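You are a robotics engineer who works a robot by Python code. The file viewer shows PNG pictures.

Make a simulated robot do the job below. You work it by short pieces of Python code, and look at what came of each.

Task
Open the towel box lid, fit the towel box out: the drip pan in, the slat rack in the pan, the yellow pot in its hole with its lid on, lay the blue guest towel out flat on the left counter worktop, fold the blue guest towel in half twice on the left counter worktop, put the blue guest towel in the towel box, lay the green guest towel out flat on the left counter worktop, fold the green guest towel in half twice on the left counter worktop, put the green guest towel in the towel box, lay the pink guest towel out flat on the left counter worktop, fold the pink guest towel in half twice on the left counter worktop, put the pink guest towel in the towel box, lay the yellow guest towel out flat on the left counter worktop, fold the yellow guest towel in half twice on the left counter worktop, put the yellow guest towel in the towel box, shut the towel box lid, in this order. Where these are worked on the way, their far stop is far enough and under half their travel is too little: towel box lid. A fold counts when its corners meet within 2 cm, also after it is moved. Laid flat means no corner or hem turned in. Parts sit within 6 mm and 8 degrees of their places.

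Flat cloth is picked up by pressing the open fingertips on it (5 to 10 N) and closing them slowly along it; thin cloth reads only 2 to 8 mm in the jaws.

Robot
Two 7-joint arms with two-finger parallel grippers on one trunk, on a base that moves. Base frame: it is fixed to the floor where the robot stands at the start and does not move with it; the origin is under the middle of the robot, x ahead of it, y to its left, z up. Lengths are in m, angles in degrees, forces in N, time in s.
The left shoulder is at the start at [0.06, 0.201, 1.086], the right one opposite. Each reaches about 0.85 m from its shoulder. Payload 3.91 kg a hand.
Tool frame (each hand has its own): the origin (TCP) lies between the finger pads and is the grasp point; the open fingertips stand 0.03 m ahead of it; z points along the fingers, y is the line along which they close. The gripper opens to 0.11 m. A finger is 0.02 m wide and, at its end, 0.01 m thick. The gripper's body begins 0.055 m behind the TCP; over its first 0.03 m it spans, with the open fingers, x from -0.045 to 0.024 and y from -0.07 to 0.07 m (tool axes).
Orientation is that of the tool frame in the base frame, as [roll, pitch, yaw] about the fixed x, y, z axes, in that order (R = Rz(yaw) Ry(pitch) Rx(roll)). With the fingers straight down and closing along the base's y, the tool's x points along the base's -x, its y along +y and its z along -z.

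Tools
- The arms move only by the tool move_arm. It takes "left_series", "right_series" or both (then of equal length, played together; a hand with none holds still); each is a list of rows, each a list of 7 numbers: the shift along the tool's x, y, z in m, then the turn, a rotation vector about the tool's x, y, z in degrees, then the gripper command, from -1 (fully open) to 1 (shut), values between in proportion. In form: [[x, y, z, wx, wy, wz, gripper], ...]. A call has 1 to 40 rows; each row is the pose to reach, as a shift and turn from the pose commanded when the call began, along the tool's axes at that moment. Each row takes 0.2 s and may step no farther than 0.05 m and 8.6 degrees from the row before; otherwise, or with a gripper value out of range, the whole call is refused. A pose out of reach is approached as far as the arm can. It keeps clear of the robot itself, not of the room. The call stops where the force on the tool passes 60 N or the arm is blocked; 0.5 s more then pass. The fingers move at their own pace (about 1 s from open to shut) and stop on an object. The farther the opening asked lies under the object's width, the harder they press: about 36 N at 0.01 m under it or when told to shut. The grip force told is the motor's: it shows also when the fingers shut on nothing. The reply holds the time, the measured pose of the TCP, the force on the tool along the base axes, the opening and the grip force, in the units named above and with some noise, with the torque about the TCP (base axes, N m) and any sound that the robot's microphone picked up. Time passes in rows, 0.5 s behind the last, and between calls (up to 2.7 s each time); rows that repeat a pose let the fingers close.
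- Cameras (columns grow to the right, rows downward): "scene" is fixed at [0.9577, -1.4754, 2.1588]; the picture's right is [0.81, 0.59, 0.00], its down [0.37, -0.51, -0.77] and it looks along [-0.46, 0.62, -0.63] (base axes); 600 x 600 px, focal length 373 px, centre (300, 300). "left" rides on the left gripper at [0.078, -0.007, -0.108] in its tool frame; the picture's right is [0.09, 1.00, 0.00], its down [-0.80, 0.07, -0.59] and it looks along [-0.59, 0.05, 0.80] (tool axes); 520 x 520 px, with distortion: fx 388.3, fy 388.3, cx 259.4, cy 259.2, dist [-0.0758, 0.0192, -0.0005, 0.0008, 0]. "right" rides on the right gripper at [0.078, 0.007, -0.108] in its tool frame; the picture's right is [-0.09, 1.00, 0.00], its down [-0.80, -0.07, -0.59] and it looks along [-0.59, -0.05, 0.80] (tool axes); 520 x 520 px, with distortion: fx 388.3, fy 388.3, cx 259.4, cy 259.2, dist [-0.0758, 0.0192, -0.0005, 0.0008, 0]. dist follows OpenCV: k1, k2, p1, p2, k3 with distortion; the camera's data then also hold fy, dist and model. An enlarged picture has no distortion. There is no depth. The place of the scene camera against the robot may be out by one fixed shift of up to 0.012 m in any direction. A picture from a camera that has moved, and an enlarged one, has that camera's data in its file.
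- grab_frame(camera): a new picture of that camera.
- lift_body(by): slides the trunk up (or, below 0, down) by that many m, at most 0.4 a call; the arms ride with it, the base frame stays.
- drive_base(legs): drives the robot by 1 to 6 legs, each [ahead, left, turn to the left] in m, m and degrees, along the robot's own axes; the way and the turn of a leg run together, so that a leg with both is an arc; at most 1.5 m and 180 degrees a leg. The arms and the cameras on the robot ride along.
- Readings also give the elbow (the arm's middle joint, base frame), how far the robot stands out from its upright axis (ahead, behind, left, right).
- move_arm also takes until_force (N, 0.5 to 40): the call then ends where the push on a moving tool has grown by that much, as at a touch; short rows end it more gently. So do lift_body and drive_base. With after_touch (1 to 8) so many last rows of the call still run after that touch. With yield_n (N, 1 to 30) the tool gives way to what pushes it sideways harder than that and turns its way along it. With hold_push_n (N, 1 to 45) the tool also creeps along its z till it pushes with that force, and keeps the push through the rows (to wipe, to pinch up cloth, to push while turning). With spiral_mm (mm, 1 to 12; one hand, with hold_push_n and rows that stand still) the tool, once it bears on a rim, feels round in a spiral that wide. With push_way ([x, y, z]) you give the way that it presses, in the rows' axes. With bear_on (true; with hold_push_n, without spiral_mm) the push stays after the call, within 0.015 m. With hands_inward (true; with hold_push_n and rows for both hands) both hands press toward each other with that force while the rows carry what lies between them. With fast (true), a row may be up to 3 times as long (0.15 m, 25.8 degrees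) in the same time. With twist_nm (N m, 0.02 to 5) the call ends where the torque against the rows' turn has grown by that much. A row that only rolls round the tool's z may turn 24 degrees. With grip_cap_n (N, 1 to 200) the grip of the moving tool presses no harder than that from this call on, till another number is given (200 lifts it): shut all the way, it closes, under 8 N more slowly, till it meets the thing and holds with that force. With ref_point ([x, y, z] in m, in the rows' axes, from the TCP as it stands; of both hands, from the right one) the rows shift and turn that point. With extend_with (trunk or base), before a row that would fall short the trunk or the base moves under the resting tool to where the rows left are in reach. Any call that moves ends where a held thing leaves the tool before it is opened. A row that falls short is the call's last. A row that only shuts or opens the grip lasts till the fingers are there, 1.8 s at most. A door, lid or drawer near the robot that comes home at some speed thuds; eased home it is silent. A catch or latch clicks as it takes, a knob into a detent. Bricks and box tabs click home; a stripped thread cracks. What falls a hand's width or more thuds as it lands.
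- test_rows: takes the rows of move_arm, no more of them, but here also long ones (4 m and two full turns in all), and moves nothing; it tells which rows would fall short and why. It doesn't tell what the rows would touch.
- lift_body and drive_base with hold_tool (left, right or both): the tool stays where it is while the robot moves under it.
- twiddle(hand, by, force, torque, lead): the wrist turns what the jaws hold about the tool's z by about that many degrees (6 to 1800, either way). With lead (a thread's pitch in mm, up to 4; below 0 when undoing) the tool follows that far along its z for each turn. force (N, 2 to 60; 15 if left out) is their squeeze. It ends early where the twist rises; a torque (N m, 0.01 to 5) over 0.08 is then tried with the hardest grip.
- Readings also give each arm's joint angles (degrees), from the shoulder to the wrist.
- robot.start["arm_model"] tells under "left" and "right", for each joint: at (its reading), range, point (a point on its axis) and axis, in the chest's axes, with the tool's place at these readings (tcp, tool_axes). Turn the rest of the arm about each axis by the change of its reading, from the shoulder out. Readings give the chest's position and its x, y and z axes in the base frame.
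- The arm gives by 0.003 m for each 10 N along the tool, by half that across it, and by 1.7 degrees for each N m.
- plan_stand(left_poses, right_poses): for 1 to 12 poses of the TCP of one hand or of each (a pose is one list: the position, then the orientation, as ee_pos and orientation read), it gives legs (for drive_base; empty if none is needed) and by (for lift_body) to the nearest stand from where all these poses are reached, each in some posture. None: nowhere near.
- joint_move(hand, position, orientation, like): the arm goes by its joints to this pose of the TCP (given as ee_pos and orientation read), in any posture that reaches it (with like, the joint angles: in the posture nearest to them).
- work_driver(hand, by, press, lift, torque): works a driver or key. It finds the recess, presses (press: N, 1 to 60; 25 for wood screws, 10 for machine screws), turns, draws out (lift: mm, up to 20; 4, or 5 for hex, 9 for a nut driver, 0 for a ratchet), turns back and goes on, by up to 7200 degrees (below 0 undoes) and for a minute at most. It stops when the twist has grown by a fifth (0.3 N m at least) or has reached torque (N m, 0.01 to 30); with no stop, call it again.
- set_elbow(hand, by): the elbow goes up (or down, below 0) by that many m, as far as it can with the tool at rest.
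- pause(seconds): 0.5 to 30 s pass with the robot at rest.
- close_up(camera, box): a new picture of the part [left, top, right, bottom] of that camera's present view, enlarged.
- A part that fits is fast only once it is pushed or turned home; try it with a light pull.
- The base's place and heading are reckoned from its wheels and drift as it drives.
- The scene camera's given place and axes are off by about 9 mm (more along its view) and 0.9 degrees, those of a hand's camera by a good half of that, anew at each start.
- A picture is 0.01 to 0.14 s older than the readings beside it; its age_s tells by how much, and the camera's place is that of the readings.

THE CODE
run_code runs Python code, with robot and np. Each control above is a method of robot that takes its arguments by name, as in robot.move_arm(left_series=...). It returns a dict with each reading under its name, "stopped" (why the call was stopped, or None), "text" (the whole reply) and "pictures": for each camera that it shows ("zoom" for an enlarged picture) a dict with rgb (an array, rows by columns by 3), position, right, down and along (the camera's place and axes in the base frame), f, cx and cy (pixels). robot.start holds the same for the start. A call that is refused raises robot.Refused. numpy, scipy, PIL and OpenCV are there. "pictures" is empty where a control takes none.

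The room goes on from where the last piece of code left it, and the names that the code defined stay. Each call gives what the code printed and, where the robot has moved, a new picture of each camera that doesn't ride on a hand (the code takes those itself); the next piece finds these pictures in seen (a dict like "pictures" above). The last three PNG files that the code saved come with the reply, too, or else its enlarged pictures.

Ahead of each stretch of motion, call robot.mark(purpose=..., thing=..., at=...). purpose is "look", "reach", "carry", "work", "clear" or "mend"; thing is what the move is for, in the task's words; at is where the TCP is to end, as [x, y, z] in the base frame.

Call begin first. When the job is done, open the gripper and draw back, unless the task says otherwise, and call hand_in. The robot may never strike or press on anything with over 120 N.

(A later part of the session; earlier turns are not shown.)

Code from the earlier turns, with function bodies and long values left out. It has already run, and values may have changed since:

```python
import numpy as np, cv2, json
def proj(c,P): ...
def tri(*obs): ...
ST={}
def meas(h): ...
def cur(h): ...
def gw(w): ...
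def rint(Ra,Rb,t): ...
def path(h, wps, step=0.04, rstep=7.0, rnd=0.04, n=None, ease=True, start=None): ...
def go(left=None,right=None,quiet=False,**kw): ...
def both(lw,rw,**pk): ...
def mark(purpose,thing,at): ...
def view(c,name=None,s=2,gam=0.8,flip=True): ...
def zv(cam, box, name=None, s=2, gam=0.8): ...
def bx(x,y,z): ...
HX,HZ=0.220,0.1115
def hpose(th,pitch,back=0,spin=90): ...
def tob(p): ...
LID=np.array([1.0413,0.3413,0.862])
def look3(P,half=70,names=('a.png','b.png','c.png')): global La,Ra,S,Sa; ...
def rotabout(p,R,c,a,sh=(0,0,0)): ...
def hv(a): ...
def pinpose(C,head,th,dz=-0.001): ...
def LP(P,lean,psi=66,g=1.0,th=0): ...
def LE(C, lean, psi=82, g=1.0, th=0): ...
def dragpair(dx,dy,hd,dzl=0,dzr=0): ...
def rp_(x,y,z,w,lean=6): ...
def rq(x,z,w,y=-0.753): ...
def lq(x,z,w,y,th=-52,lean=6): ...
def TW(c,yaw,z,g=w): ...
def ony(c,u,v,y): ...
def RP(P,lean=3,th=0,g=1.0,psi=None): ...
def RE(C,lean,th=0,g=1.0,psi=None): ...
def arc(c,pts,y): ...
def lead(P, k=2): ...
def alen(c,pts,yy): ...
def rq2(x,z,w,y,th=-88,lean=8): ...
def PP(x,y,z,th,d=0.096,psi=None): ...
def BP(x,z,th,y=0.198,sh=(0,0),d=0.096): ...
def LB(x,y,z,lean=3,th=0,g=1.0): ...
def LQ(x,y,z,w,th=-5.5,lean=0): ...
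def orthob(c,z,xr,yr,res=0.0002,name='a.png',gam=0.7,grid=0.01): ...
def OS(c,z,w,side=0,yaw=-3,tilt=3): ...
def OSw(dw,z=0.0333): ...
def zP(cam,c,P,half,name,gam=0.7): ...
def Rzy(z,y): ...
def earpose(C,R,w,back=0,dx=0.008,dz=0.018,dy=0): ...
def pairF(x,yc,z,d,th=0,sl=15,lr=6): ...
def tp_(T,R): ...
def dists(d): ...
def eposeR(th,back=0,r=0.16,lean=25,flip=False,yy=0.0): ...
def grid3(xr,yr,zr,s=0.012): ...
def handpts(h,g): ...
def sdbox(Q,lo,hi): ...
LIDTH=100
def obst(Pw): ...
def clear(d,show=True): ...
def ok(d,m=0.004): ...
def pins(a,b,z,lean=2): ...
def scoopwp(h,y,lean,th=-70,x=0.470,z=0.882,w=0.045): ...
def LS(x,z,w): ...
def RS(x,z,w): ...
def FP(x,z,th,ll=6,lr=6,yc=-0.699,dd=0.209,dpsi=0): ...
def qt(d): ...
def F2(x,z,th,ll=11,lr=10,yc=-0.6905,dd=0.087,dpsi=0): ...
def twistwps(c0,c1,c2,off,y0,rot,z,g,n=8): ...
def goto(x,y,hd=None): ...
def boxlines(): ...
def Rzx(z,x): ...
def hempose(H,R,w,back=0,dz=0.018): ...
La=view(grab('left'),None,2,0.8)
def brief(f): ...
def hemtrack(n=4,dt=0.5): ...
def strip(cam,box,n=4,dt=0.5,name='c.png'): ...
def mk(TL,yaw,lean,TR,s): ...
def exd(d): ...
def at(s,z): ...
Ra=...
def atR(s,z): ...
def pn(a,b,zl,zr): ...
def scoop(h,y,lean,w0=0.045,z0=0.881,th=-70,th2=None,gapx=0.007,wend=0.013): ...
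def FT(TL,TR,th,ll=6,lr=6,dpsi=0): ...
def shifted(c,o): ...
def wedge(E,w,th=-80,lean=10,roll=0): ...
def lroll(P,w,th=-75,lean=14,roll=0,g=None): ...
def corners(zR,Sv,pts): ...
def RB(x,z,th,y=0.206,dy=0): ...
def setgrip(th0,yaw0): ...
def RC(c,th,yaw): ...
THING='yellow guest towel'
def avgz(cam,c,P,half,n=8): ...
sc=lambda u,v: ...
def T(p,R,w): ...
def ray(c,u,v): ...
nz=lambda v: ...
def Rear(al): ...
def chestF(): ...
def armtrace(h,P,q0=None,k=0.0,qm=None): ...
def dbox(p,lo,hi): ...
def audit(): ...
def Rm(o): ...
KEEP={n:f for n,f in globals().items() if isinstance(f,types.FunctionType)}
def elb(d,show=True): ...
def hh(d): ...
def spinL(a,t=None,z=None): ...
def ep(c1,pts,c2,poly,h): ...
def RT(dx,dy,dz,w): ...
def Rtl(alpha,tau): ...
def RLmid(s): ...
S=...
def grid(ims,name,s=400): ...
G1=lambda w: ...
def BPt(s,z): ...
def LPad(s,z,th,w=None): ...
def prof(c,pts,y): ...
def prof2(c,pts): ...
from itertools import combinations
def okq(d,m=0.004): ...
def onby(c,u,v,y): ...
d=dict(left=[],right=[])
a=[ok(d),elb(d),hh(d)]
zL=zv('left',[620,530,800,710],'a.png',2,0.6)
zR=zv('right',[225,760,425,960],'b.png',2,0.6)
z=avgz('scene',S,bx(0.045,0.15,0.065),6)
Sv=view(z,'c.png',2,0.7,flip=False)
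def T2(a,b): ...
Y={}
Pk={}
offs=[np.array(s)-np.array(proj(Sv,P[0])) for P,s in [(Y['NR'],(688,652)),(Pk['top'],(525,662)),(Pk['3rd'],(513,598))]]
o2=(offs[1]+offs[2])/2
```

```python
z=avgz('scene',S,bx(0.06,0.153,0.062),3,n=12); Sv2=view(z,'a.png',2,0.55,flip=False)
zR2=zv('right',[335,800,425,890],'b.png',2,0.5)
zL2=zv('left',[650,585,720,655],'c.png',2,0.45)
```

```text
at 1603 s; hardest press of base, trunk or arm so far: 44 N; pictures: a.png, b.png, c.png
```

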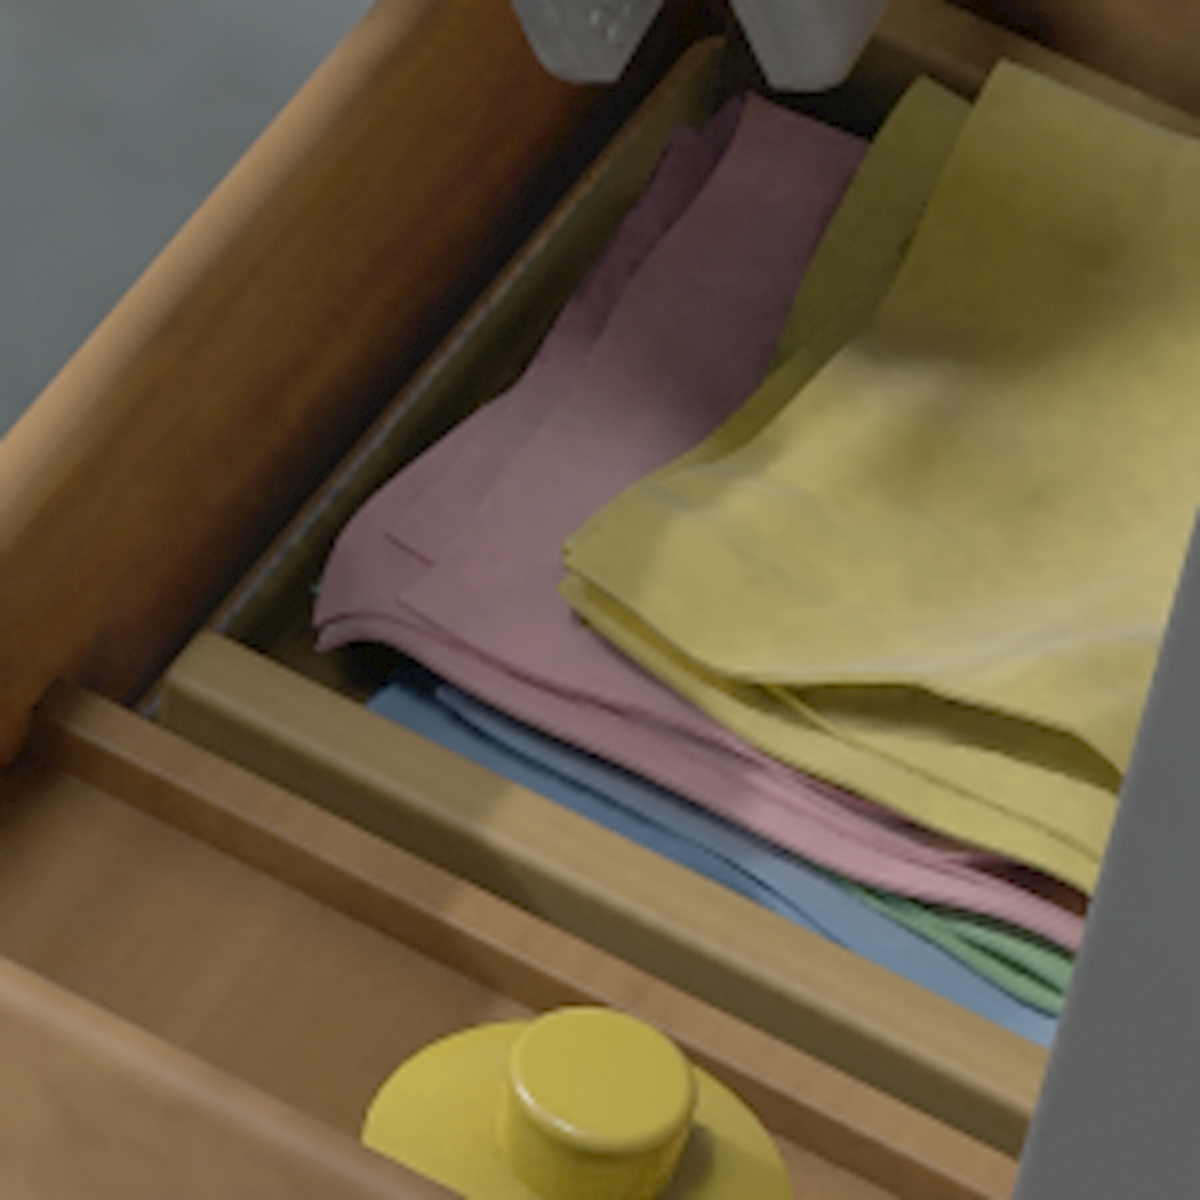

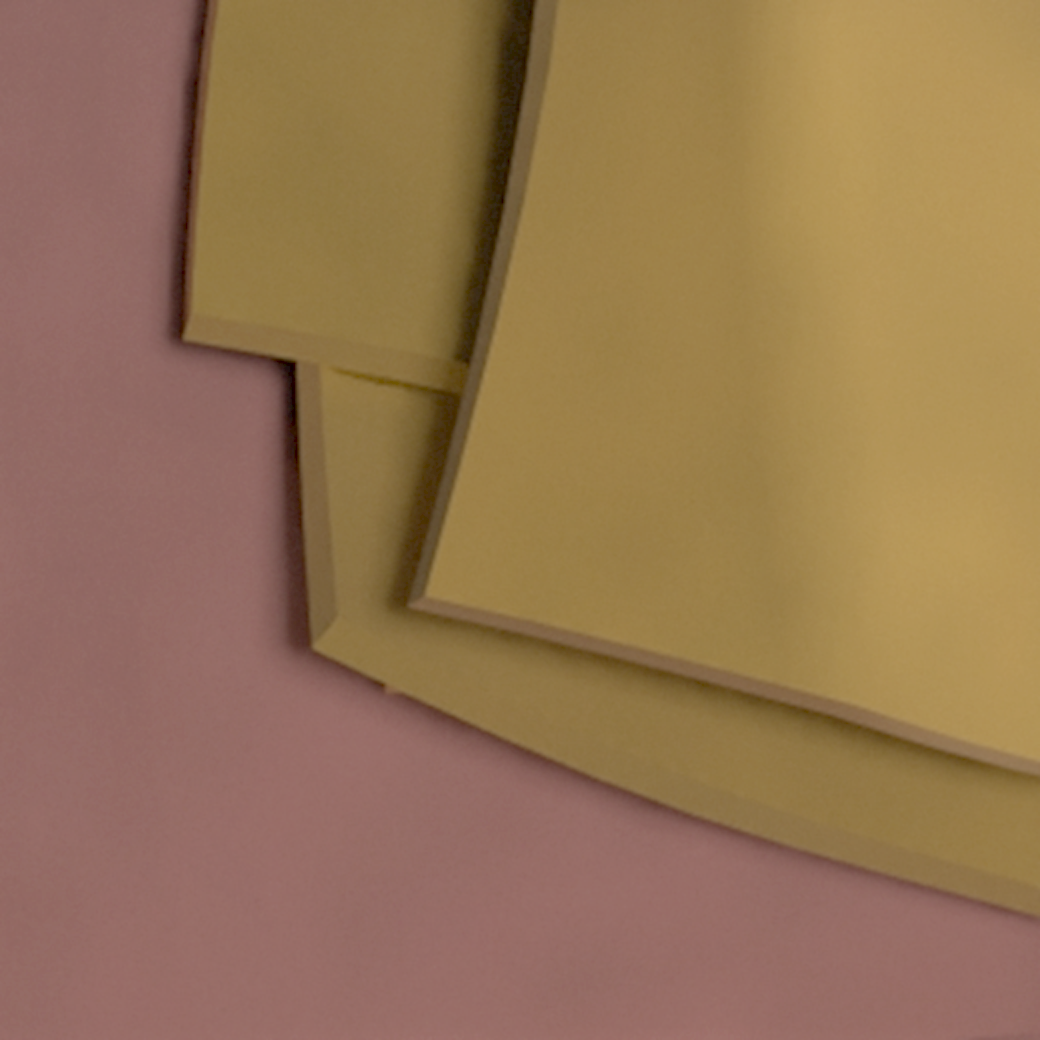

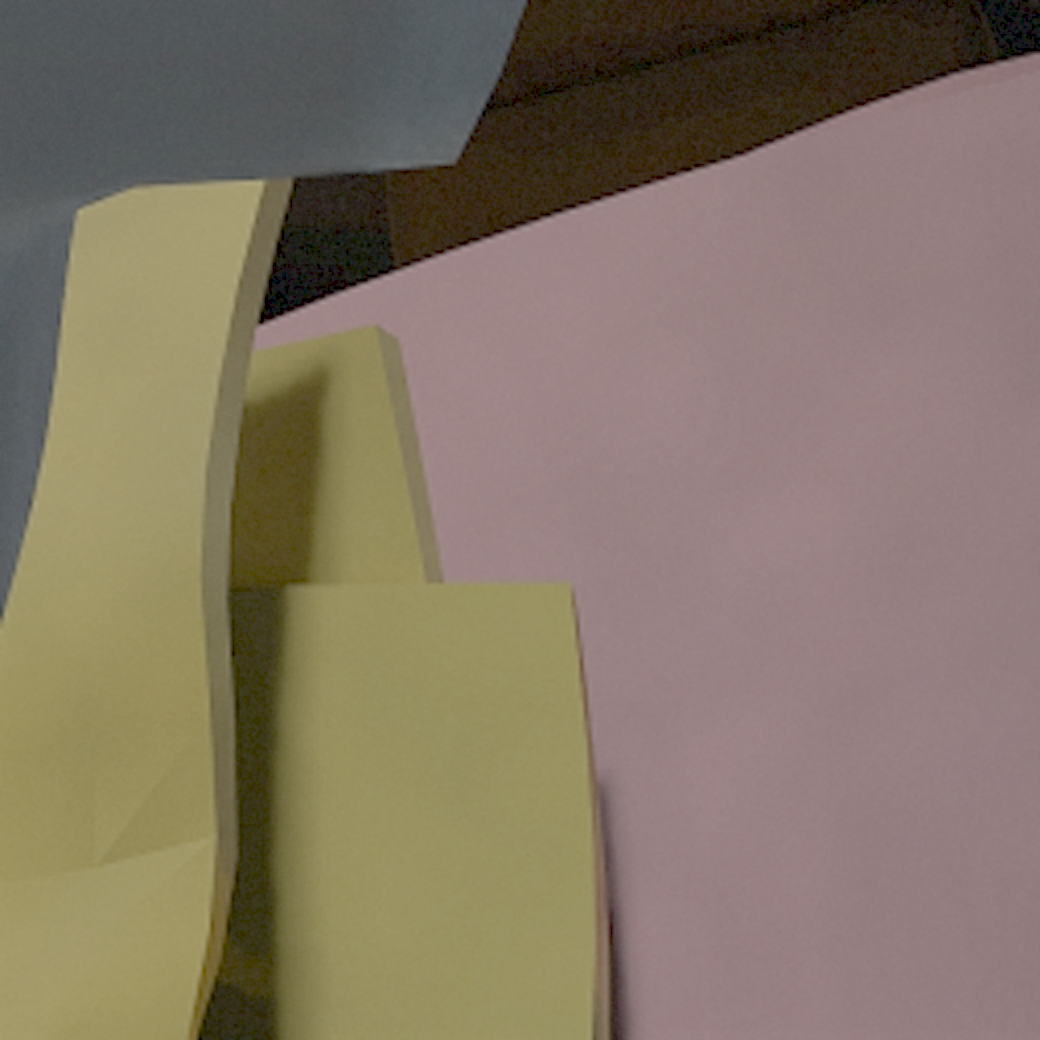

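```python
import inspect
try:
    print(audit())
except Exception as e: print('audit',e)
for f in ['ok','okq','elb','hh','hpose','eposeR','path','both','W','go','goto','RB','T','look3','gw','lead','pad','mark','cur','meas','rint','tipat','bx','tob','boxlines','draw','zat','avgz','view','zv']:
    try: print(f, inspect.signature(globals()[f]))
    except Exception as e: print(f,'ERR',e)
print(LIDTH, HX, HZ, LID)
print({k:v for k,v in ST.items() if k not in ('text','pictures')})
for th in (100,70,35,0):
    p,R=eposeR(th,0,0.15,12,True)[:2]
    print('e',th,np.round(p,4),np.round(R[:,2],2),np.round(R[:,1],2),np.round(R[:,0],2))
for th in (35,20,0):
    p,R=hpose(th,58,0,-90)[:2]
    print('h',th,np.round(p,4),np.round(R[:,2],2),np.round(R[:,1],2),np.round(R[:,0],2))
```

```text
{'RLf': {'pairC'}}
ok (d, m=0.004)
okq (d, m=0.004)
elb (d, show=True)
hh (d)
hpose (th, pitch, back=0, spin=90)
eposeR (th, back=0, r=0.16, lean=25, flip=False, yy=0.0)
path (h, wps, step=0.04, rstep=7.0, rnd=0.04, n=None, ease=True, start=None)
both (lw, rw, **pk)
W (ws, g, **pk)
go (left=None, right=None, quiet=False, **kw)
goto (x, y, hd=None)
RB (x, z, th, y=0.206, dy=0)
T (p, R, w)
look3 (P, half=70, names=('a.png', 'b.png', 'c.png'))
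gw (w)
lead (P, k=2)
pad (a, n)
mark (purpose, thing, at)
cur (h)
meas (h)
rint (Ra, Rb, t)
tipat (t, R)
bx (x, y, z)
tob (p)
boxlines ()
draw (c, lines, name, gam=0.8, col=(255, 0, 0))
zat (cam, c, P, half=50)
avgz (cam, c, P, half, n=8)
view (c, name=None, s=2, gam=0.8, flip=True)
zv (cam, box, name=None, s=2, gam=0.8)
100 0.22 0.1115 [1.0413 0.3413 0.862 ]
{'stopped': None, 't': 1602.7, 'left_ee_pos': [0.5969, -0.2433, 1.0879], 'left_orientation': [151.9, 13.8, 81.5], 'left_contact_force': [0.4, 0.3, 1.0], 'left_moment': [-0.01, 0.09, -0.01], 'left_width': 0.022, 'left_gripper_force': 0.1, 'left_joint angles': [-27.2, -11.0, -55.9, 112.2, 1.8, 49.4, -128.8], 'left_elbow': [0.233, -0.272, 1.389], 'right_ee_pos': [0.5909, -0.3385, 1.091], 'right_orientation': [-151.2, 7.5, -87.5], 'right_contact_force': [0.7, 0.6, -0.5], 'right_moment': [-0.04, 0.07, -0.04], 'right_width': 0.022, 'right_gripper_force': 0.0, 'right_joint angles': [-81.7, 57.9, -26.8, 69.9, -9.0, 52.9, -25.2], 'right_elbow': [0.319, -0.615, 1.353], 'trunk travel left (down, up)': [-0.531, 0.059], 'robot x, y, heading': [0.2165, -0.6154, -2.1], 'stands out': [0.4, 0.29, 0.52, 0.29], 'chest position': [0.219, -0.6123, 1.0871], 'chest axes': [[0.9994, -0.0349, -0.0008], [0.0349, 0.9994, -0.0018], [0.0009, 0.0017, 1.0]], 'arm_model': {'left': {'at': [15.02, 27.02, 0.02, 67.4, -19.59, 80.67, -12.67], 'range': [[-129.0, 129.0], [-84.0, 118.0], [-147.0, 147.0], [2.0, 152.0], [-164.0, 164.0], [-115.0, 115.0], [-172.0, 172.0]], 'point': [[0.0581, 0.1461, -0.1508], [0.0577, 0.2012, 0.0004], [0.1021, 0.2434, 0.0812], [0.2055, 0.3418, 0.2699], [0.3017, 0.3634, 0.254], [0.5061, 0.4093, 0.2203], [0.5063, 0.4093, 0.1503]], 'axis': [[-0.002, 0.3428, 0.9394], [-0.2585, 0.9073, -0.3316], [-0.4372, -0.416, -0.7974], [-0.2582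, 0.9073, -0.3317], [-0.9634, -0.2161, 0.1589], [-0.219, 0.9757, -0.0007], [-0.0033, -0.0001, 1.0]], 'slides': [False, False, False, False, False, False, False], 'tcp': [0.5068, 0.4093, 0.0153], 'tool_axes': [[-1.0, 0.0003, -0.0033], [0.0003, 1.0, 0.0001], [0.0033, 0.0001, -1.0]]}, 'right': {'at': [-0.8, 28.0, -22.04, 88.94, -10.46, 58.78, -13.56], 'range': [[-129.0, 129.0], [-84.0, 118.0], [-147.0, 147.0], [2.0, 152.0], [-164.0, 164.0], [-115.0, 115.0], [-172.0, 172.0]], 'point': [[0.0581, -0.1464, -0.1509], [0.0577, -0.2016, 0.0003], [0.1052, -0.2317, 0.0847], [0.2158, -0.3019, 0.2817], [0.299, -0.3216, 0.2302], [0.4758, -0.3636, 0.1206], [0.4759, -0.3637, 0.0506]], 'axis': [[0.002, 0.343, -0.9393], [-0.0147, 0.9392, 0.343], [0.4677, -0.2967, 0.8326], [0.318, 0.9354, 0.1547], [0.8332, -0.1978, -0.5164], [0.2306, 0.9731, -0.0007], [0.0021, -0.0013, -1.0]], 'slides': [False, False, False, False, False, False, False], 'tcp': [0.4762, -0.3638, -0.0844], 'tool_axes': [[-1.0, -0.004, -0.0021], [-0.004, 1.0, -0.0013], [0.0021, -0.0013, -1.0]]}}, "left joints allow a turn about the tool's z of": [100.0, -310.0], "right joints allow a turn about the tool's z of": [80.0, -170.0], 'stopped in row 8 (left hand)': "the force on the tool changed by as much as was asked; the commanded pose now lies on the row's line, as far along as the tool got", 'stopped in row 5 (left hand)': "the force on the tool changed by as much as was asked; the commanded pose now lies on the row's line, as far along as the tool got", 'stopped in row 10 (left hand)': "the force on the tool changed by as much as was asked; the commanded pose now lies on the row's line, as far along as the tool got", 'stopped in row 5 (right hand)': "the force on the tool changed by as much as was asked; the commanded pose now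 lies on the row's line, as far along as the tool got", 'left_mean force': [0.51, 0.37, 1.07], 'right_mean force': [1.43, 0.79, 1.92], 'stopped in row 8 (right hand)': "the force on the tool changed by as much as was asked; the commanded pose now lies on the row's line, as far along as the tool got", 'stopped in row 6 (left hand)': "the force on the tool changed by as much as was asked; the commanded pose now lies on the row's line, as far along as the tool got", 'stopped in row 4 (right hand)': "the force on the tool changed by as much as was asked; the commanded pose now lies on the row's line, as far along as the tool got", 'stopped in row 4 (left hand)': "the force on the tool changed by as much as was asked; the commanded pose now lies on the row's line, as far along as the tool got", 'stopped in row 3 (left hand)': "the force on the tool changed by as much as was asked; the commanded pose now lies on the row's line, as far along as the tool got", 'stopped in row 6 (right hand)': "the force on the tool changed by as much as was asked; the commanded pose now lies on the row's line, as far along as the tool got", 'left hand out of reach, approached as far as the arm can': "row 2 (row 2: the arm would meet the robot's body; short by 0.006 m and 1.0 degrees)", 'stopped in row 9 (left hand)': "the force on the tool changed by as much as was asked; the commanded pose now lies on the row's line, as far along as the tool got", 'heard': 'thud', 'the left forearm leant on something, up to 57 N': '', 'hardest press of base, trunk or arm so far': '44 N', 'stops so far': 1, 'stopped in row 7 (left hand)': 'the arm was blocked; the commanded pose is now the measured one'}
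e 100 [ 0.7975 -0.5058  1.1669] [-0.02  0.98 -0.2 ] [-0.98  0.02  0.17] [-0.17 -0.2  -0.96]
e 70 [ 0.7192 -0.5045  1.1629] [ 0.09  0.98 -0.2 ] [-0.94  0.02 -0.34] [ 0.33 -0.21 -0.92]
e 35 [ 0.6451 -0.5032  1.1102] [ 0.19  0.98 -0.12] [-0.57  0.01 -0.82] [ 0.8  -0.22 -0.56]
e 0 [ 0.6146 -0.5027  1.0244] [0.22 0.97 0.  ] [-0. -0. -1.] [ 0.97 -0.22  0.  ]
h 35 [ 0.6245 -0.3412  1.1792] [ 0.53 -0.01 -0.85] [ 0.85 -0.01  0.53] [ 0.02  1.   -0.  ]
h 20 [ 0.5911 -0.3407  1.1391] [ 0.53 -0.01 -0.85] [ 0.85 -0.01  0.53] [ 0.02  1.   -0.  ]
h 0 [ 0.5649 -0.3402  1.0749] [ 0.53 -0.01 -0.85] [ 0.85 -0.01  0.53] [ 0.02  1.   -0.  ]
at 1603 s; hardest press of base, trunk or arm so far: 44 N; pictures: none, as the robot has not moved
```

```python
THING='towel box lid'
look3(bx(0.15,0.155,0.15),100)
```

```text
at 1603 s; hardest press of base, trunk or arm so far: 44 N; pictures: a.png, b.png, c.png
```

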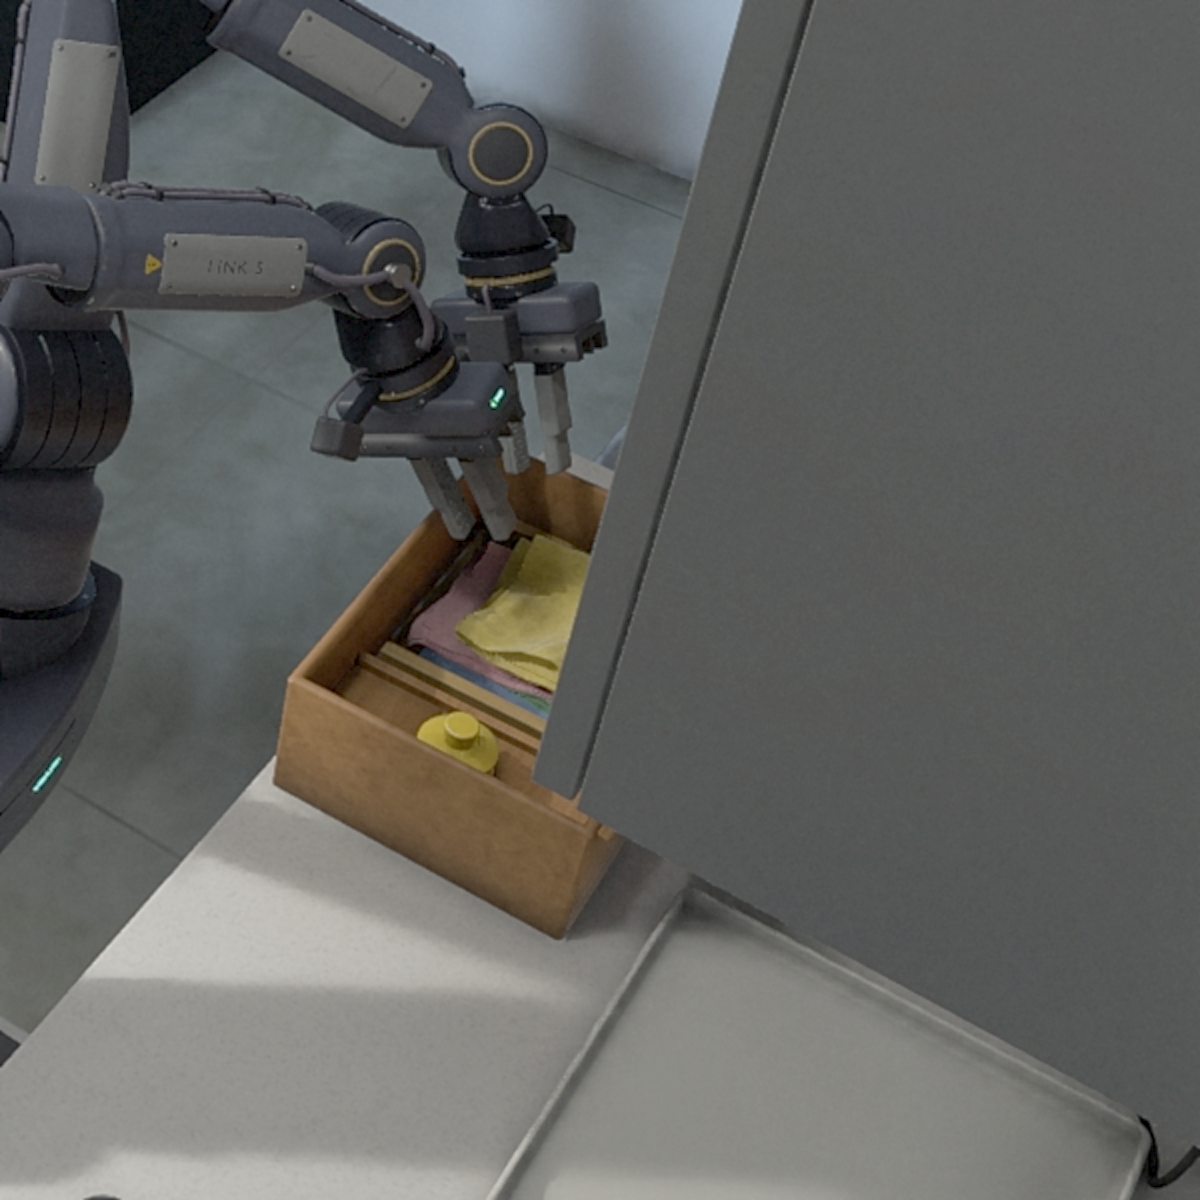

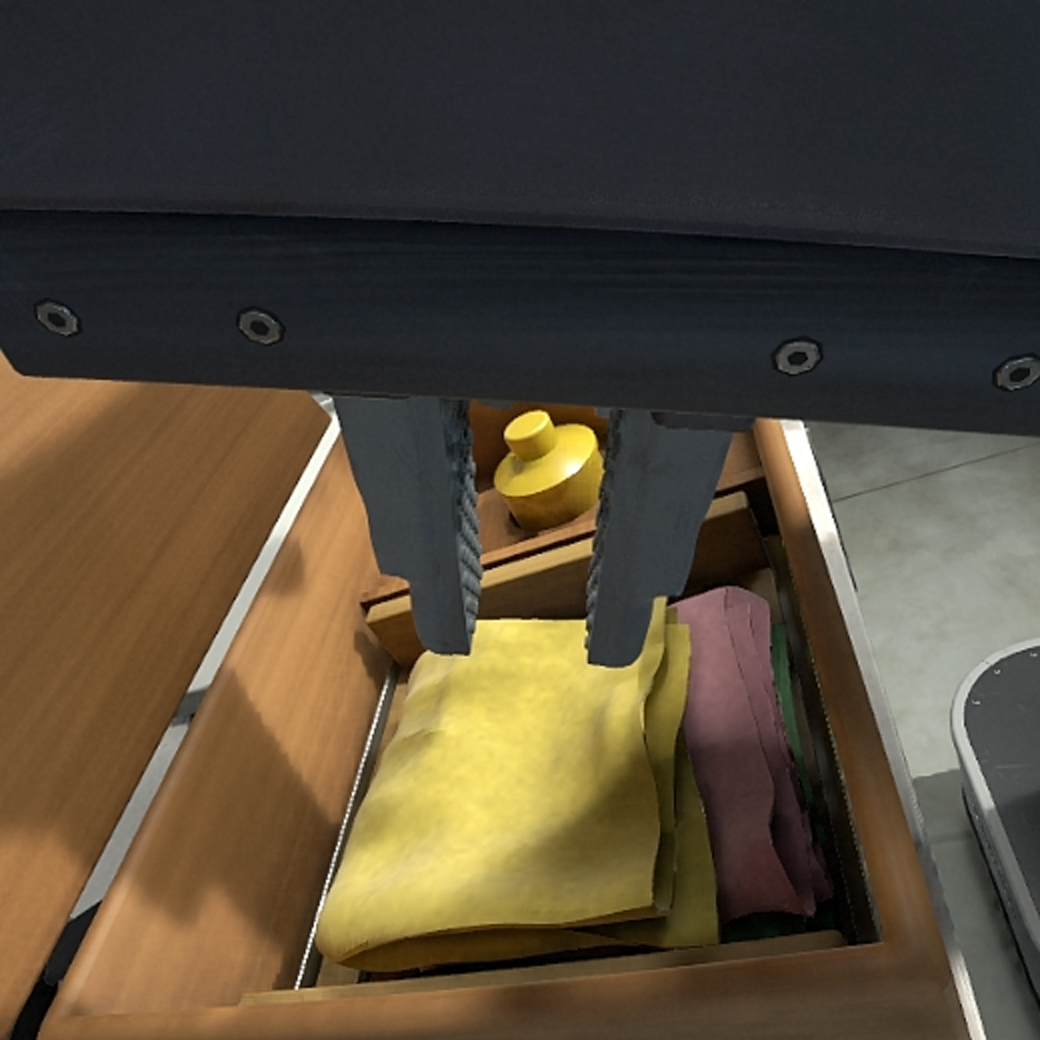

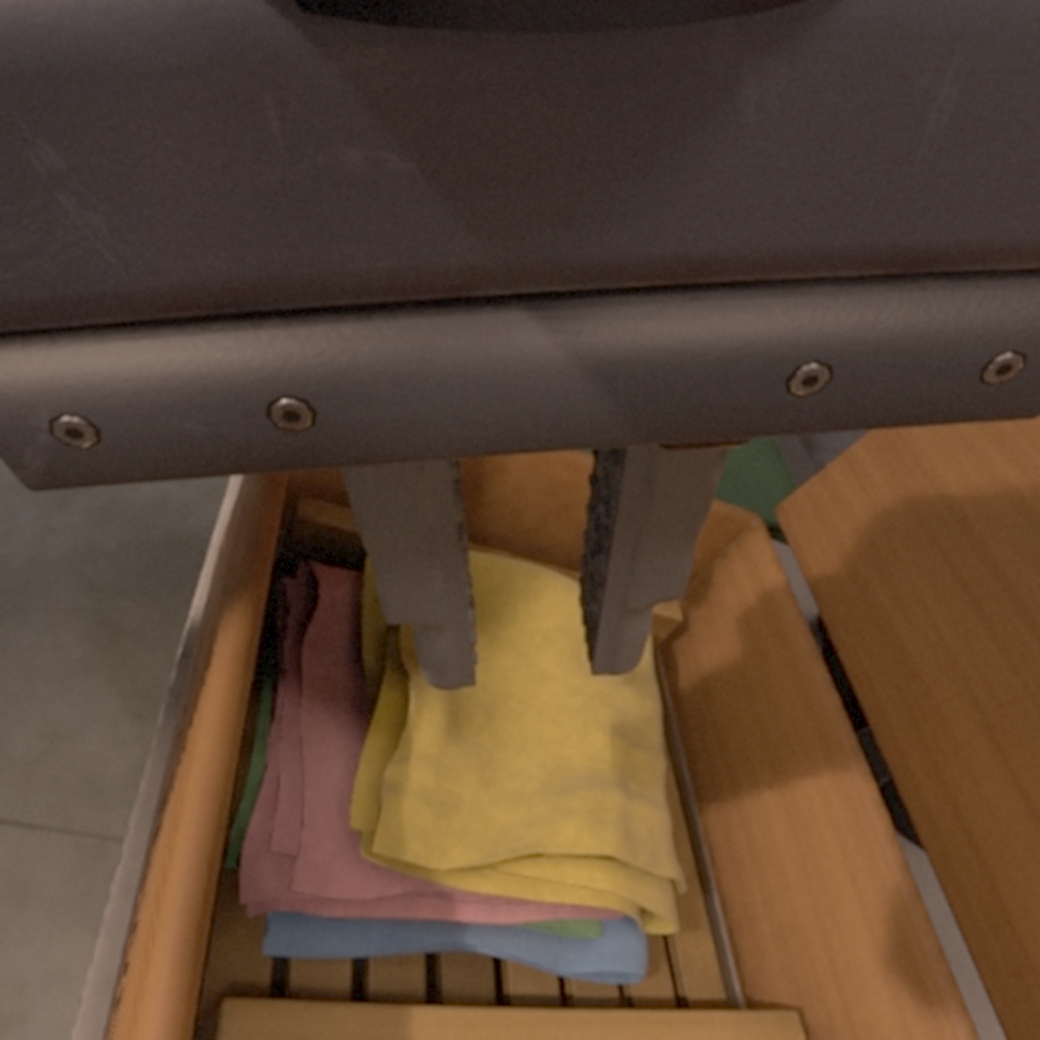

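```python
pL,RL_=cur('left'); pR,RR_=cur('right')
print(np.round(RL_,2),np.round(RR_,2))
eA=eposeR(100,0.06,0.15,12,True); e0=eposeR(100,0,0.15,12,True)
hA=hpose(35,58,0.09,-90)
print(eA[0],hA[0])
g22=gw(0.022); g30=gw(0.030)
rw=[(np.array([0.60,-0.42,1.16]),rint(RR_,eA[1],0.15),g22),
    (np.array([0.66,-0.57,1.19]),rint(RR_,eA[1],0.65),g30),
    (np.array([0.75,-0.60,1.185]),eA[1],g30),
    (eA[0],eA[1],g30)]
lw=[(np.array([0.58,-0.25,1.16]),rint(RL_,hA[1],0.3),g22),
    (np.array([0.57,-0.28,1.24]),rint(RL_,hA[1],0.7),g22),
    (hA[0],hA[1],g22)]
d=both(lw,rw,step=0.035)
print({k:len(v) for k,v in d.items()})
print(ok(d,0.01)); print(elb(d)); print(hh(d))
```

```text
[[ 0.15  0.89  0.44]
 [ 0.96 -0.02 -0.28]
 [-0.24  0.46 -0.85]] [[ 0.05 -0.88  0.48]
 [-0.99  0.02  0.14]
 [-0.13 -0.48 -0.87]]
[ 0.7986 -0.5646  1.1792] [ 0.5768 -0.3404  1.2555]
{'left': 16, 'right': 16}
clearance mm: all over 25
every row is in reach
True
left arm clear 204 mm (box, row 0) q end [-13. -21.   0. 105. -26.  69. -78.] elbow [array([ 0.17, -0.27,  1.37]), array([ 0.17, -0.28,  1.37])]
right arm clear 179 mm (cab, row 10) q end [  3.  52.  29.  64.  40.  62. -86.] elbow [array([ 0.52, -0.86,  1.31]), array([ 0.53, -0.91,  1.28])]
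True
hands apart 46 mm (row 0)
True
at 1603 s; hardest press of base, trunk or arm so far: 44 N; pictures: scene
```

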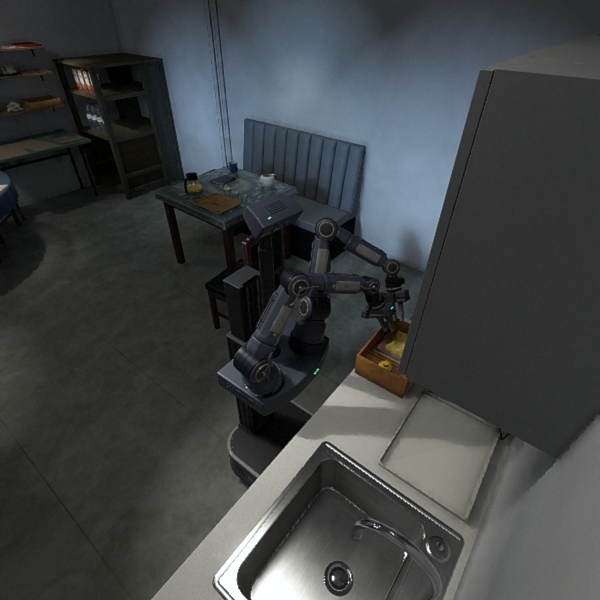

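```python
rw2=rw+[(e0[0],e0[1],g30)]+[(eposeR(t,0,0.15,12,True)[0],eposeR(t,0,0.15,12,True)[1],g30) for t in (87,74,61,48,35)]+[(eposeR(35,0.06,0.15,12,True)[0],eposeR(35,0,0.15,12,True)[1],g30)]
Pr=path('right',rw2,step=0.045,rstep=8,rnd=0.01)
lw2=lw+[(hpose(t,58,0,-90)[0],hA[1],g22) for t in (35,25,15,0)]
Pl=path('left',lw2,step=0.04,rstep=8,rnd=0.01)
print(len(Pr),len(Pl))
LIDTH=100
print(okq({'right':Pr[:40]},0.004)); print(elb({'right':Pr[:40]}))
print(okq({'left':Pl},0.004)); print(elb({'left':Pl}))
```

```text
25 13
(np.False_, 'clearance mm: r fingers-lid -5 (row 14)\nevery row is in reach\n')
right arm clear 151 mm (lid, row 14) q end [  39.   62.   76.  118.    2.    8. -136.] elbow [array([ 0.43, -0.88,  1.38]), array([ 0.49, -1.06,  1.17])]
True
(False, 'clearance mm: l fingers-box 22 (row 12)\nleft hand would fall short: row 6, 7, 8, 9, 10, 11, 12, 13 (row 6: the arm would meet the other arm; short by 0.022 m and 2.0 degrees; the last pose is in reach with the trunk moved by -0.25 m; with extend_with the robot looks for a place from which the rows are in reach)\n')
left arm clear 194 mm (box, row 12) q end [ -6. -19. -10. 135. -35.  33. -75.] elbow [array([ 0.18, -0.28,  1.38]), array([ 0.18, -0.29,  1.38])]
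True
at 1603 s; hardest press of base, trunk or arm so far: 44 N; pictures: scene
```

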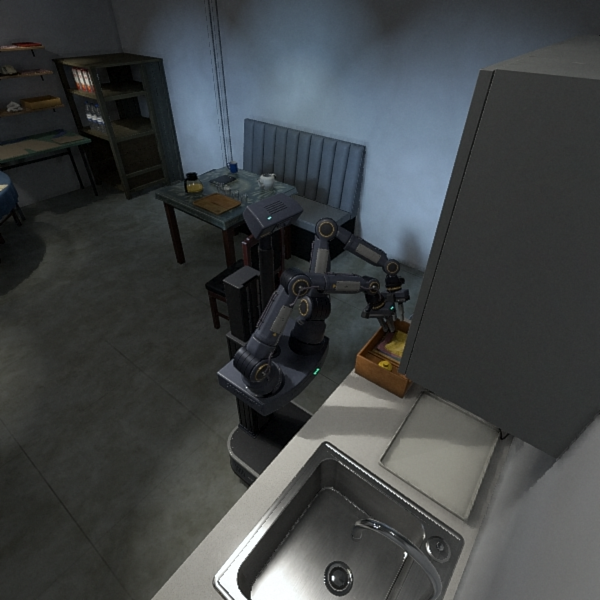

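```python
mark('reach',THING,e0[0])
r=go(**d)
look3(e0[0],70)
```

```text
t=1607.0 stop=None
 l p=[0.5762, -0.341, 1.2557] o=[148.0, 0.1, 89.1] F=[0.4, 0.2, 0.6] M=[-0.03, 0.08, 0.0] w=0.0220 gf=0.0 q=[-14.2, -22.1, -0.7, 105.1, -26.5, 69.8, -78.0]
 r p=[0.7976, -0.5644, 1.1799] o=[139.9, 74.3, -129.9] F=[-0.4, 0.8, -0.8] M=[0.08, -0.01, 0.0] w=0.0281 gf=0.0 q=[-10.5, 48.1, 3.0, 64.8, 60.2, 70.2, -93.7]
  >> left joints allow a turn about the tool's z of: [110.0, -330.0] | right joints allow a turn about the tool's z of: [270.0, -80.0] | hardest press of base, trunk or arm so far: 44 N | stops so far: 1
at 1607 s; hardest press of base, trunk or arm so far: 44 N; pictures: scene, a.png, b.png, c.png
```

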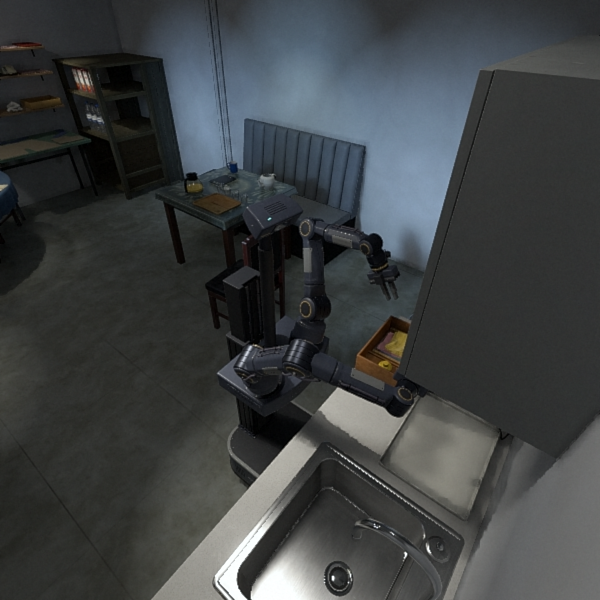

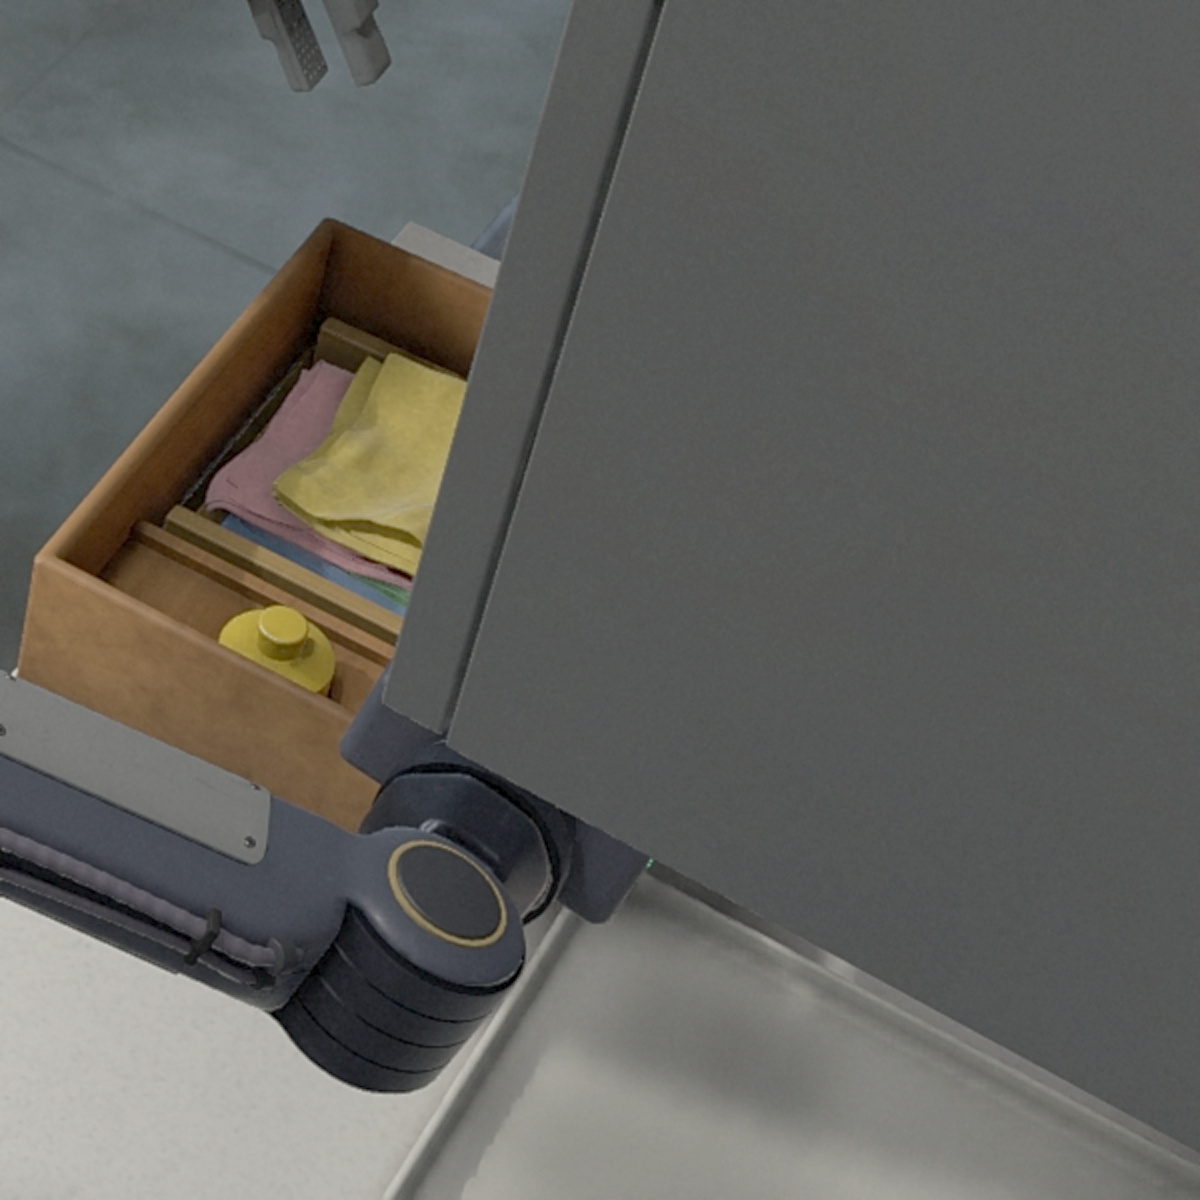

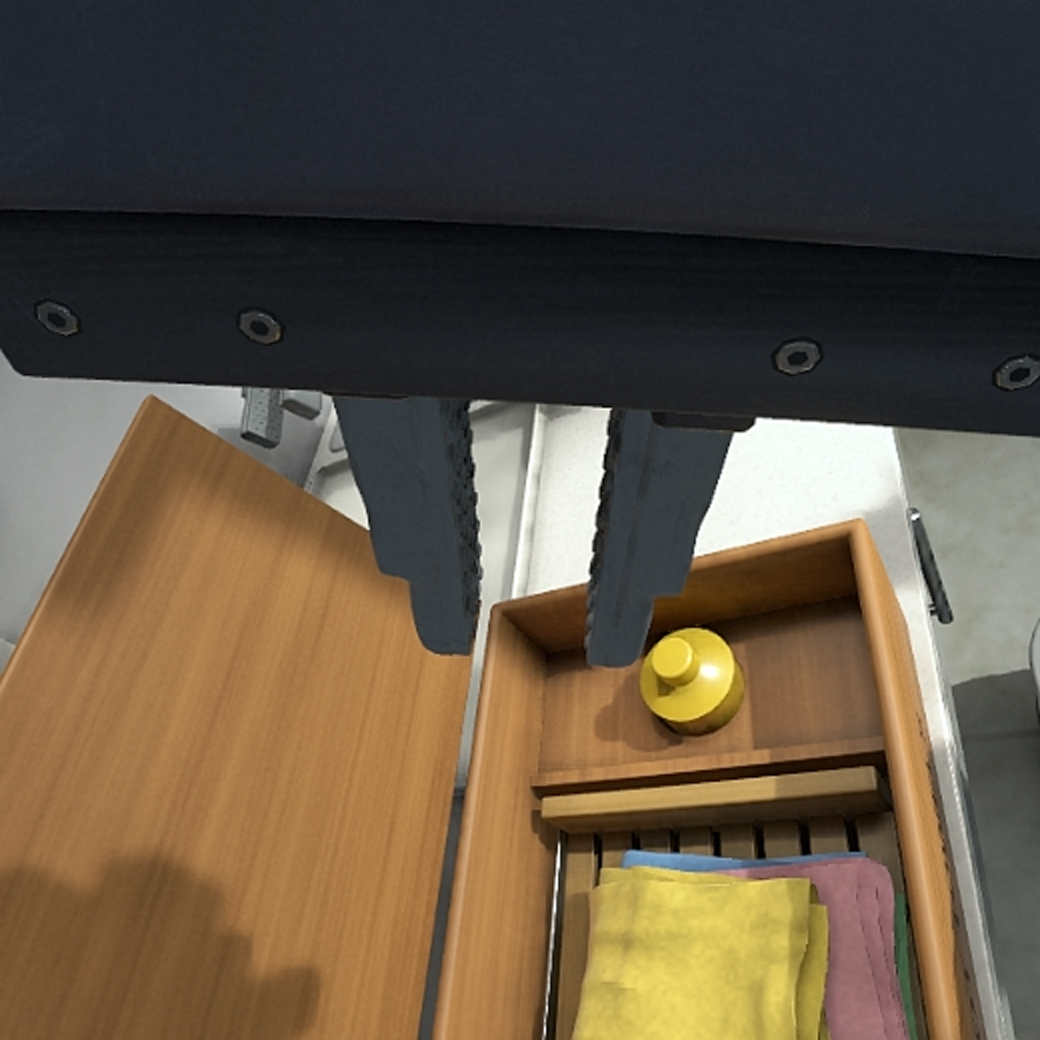

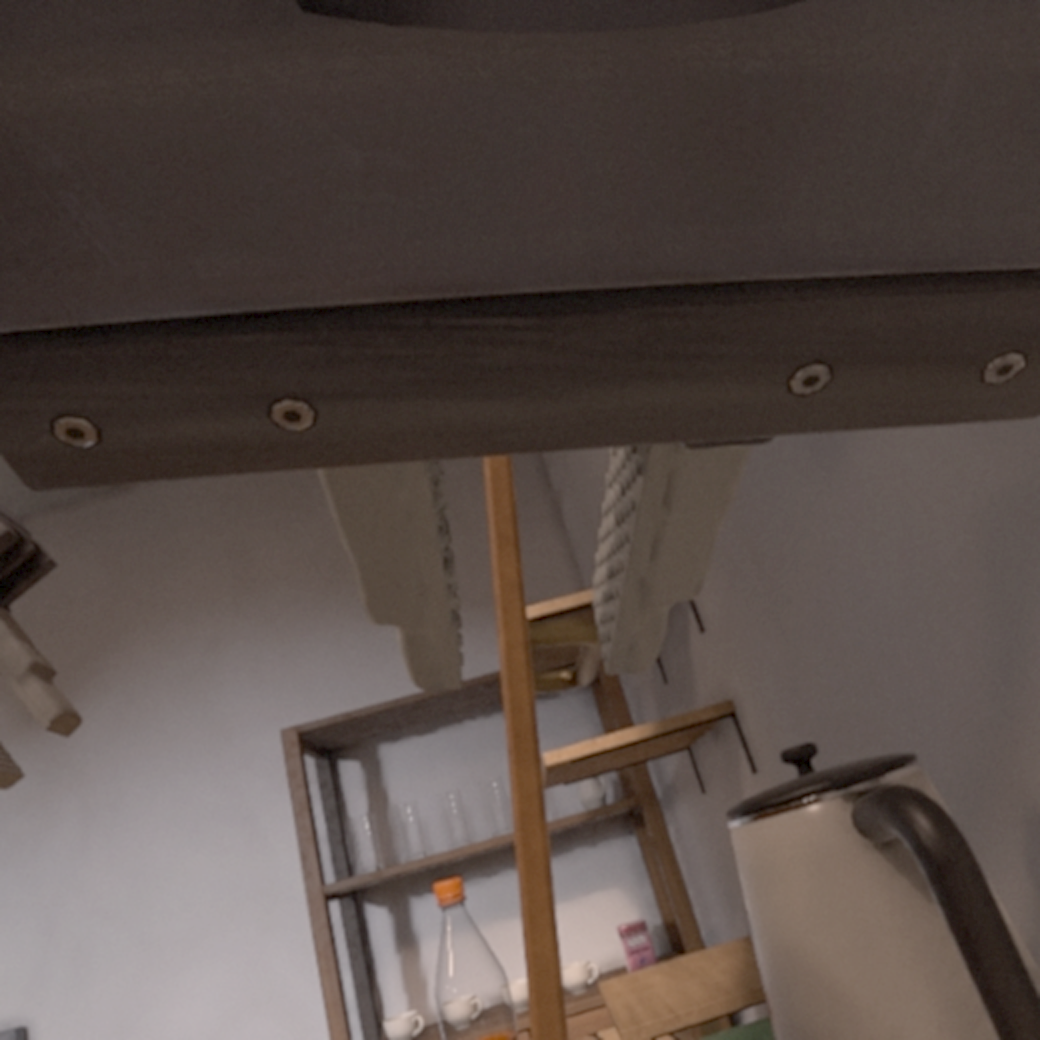

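```python
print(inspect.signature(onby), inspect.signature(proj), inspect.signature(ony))
for (u,v) in [(484,460),(510,460),(501,690),(535,690),(515,860),(549,860),(531,1030),(566,1030)]:
    P=onby(Ra,u/2,v/2,-0.002)
    P=np.array(P); 
    b=tob(P) if P[2]>0.5 else P
    print((u,v),np.round(b,4))
for rr in (0.03,0.09,0.15,0.2):
    print(rr,np.round(tob(eposeR(100,0,rr,12,True)[0]),4))
print(onby(La,150/2,396/2,-0.002))
```

```text
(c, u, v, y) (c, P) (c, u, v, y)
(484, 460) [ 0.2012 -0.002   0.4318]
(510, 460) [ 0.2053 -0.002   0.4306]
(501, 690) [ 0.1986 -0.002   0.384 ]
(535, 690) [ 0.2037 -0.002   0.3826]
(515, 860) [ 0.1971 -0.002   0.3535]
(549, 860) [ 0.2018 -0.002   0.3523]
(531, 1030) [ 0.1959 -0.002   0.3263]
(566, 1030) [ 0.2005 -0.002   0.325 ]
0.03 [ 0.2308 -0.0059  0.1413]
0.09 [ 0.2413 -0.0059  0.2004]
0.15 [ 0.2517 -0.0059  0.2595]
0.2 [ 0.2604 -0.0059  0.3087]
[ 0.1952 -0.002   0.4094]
at 1607 s; hardest press of base, trunk or arm so far: 44 N; pictures: none, as the robot has not moved
```

```python
print(proj(Ra,e0[0]), proj(Ra,meas('right')[0]+0.03*meas('right')[1][:,2]), Ra['f'],Ra['cx'],Ra['rgb'].shape)
for (u,v) in [(484,460),(510,460),(501,690),(535,690),(515,860),(549,860),(531,1030),(566,1030)]:
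    print((u,v),np.round(onby(Ra,u,v,-0.002),4))
print(onby(La,150,396,-0.002))
```

```text
[531.2597 698.5534] [526.4219 638.6878] 776.6 519.7 (1040, 1040, 3)
(484, 460) [ 0.2571 -0.002   0.3274]
(510, 460) [ 0.2641 -0.002   0.3256]
(501, 690) [ 0.2454 -0.002   0.2642]
(535, 690) [ 0.2534 -0.002   0.262 ]
(515, 860) [ 0.2386 -0.002   0.2257]
(549, 860) [ 0.246  -0.002   0.2237]
(531, 1030) [ 0.233 -0.002  0.192]
(566, 1030) [ 0.2401 -0.002   0.19  ]
[ 0.256  -0.002   0.3306]
at 1607 s; hardest press of base, trunk or arm so far: 44 N; pictures: none, as the robot has not moved
```

```python
OFFL=np.array([-0.003,-0.002,0])
def E(th,back=0):
    p,R=eposeR(th,back,0.15,12,True)[:2]; return p+OFFL,R
g12=gw(0.012)
P1=path('right',[(E(100,0.035)[0],E(100)[1],g30),(E(100)[0],E(100)[1],g30)],step=0.018,rnd=0.005)
print(len(P1),P1[-1])
print(okq({'right':P1},0.002))
r=go(right=P1+[(E(100)[0],E(100)[1],g12)])
zv('right',[130,200,400,470],'a.png',2,0.8)
```

```text
5 (array([ 0.7945, -0.5078,  1.1669]), array([[-0.1735, -0.9847, -0.019 ],
       [-0.2049,  0.0172,  0.9786],
       [-0.9633,  0.1736, -0.2048]]), 0.4545454545454546)
(True, 'clearance mm: r fingers-lid 8 (row 3)\nevery row is in reach\n')
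t=1608.8 stop=None
 r p=[0.7939, -0.5078, 1.1669] o=[140.4, 74.6, -129.5] F=[0.1, 1.0, -0.7] M=[0.07, 0.0, 0.06] w=0.0119 gf=0.1 q=[-15.6, 51.7, 3.2, 64.3, 62.6, 64.6, -94.9]
  >> right joints allow a turn about the tool's z of: [270.0, -80.0] | hardest press of base, trunk or arm so far: 44 N | stops so far: 1
at 1609 s; hardest press of base, trunk or arm so far: 44 N; pictures: scene, a.png
```

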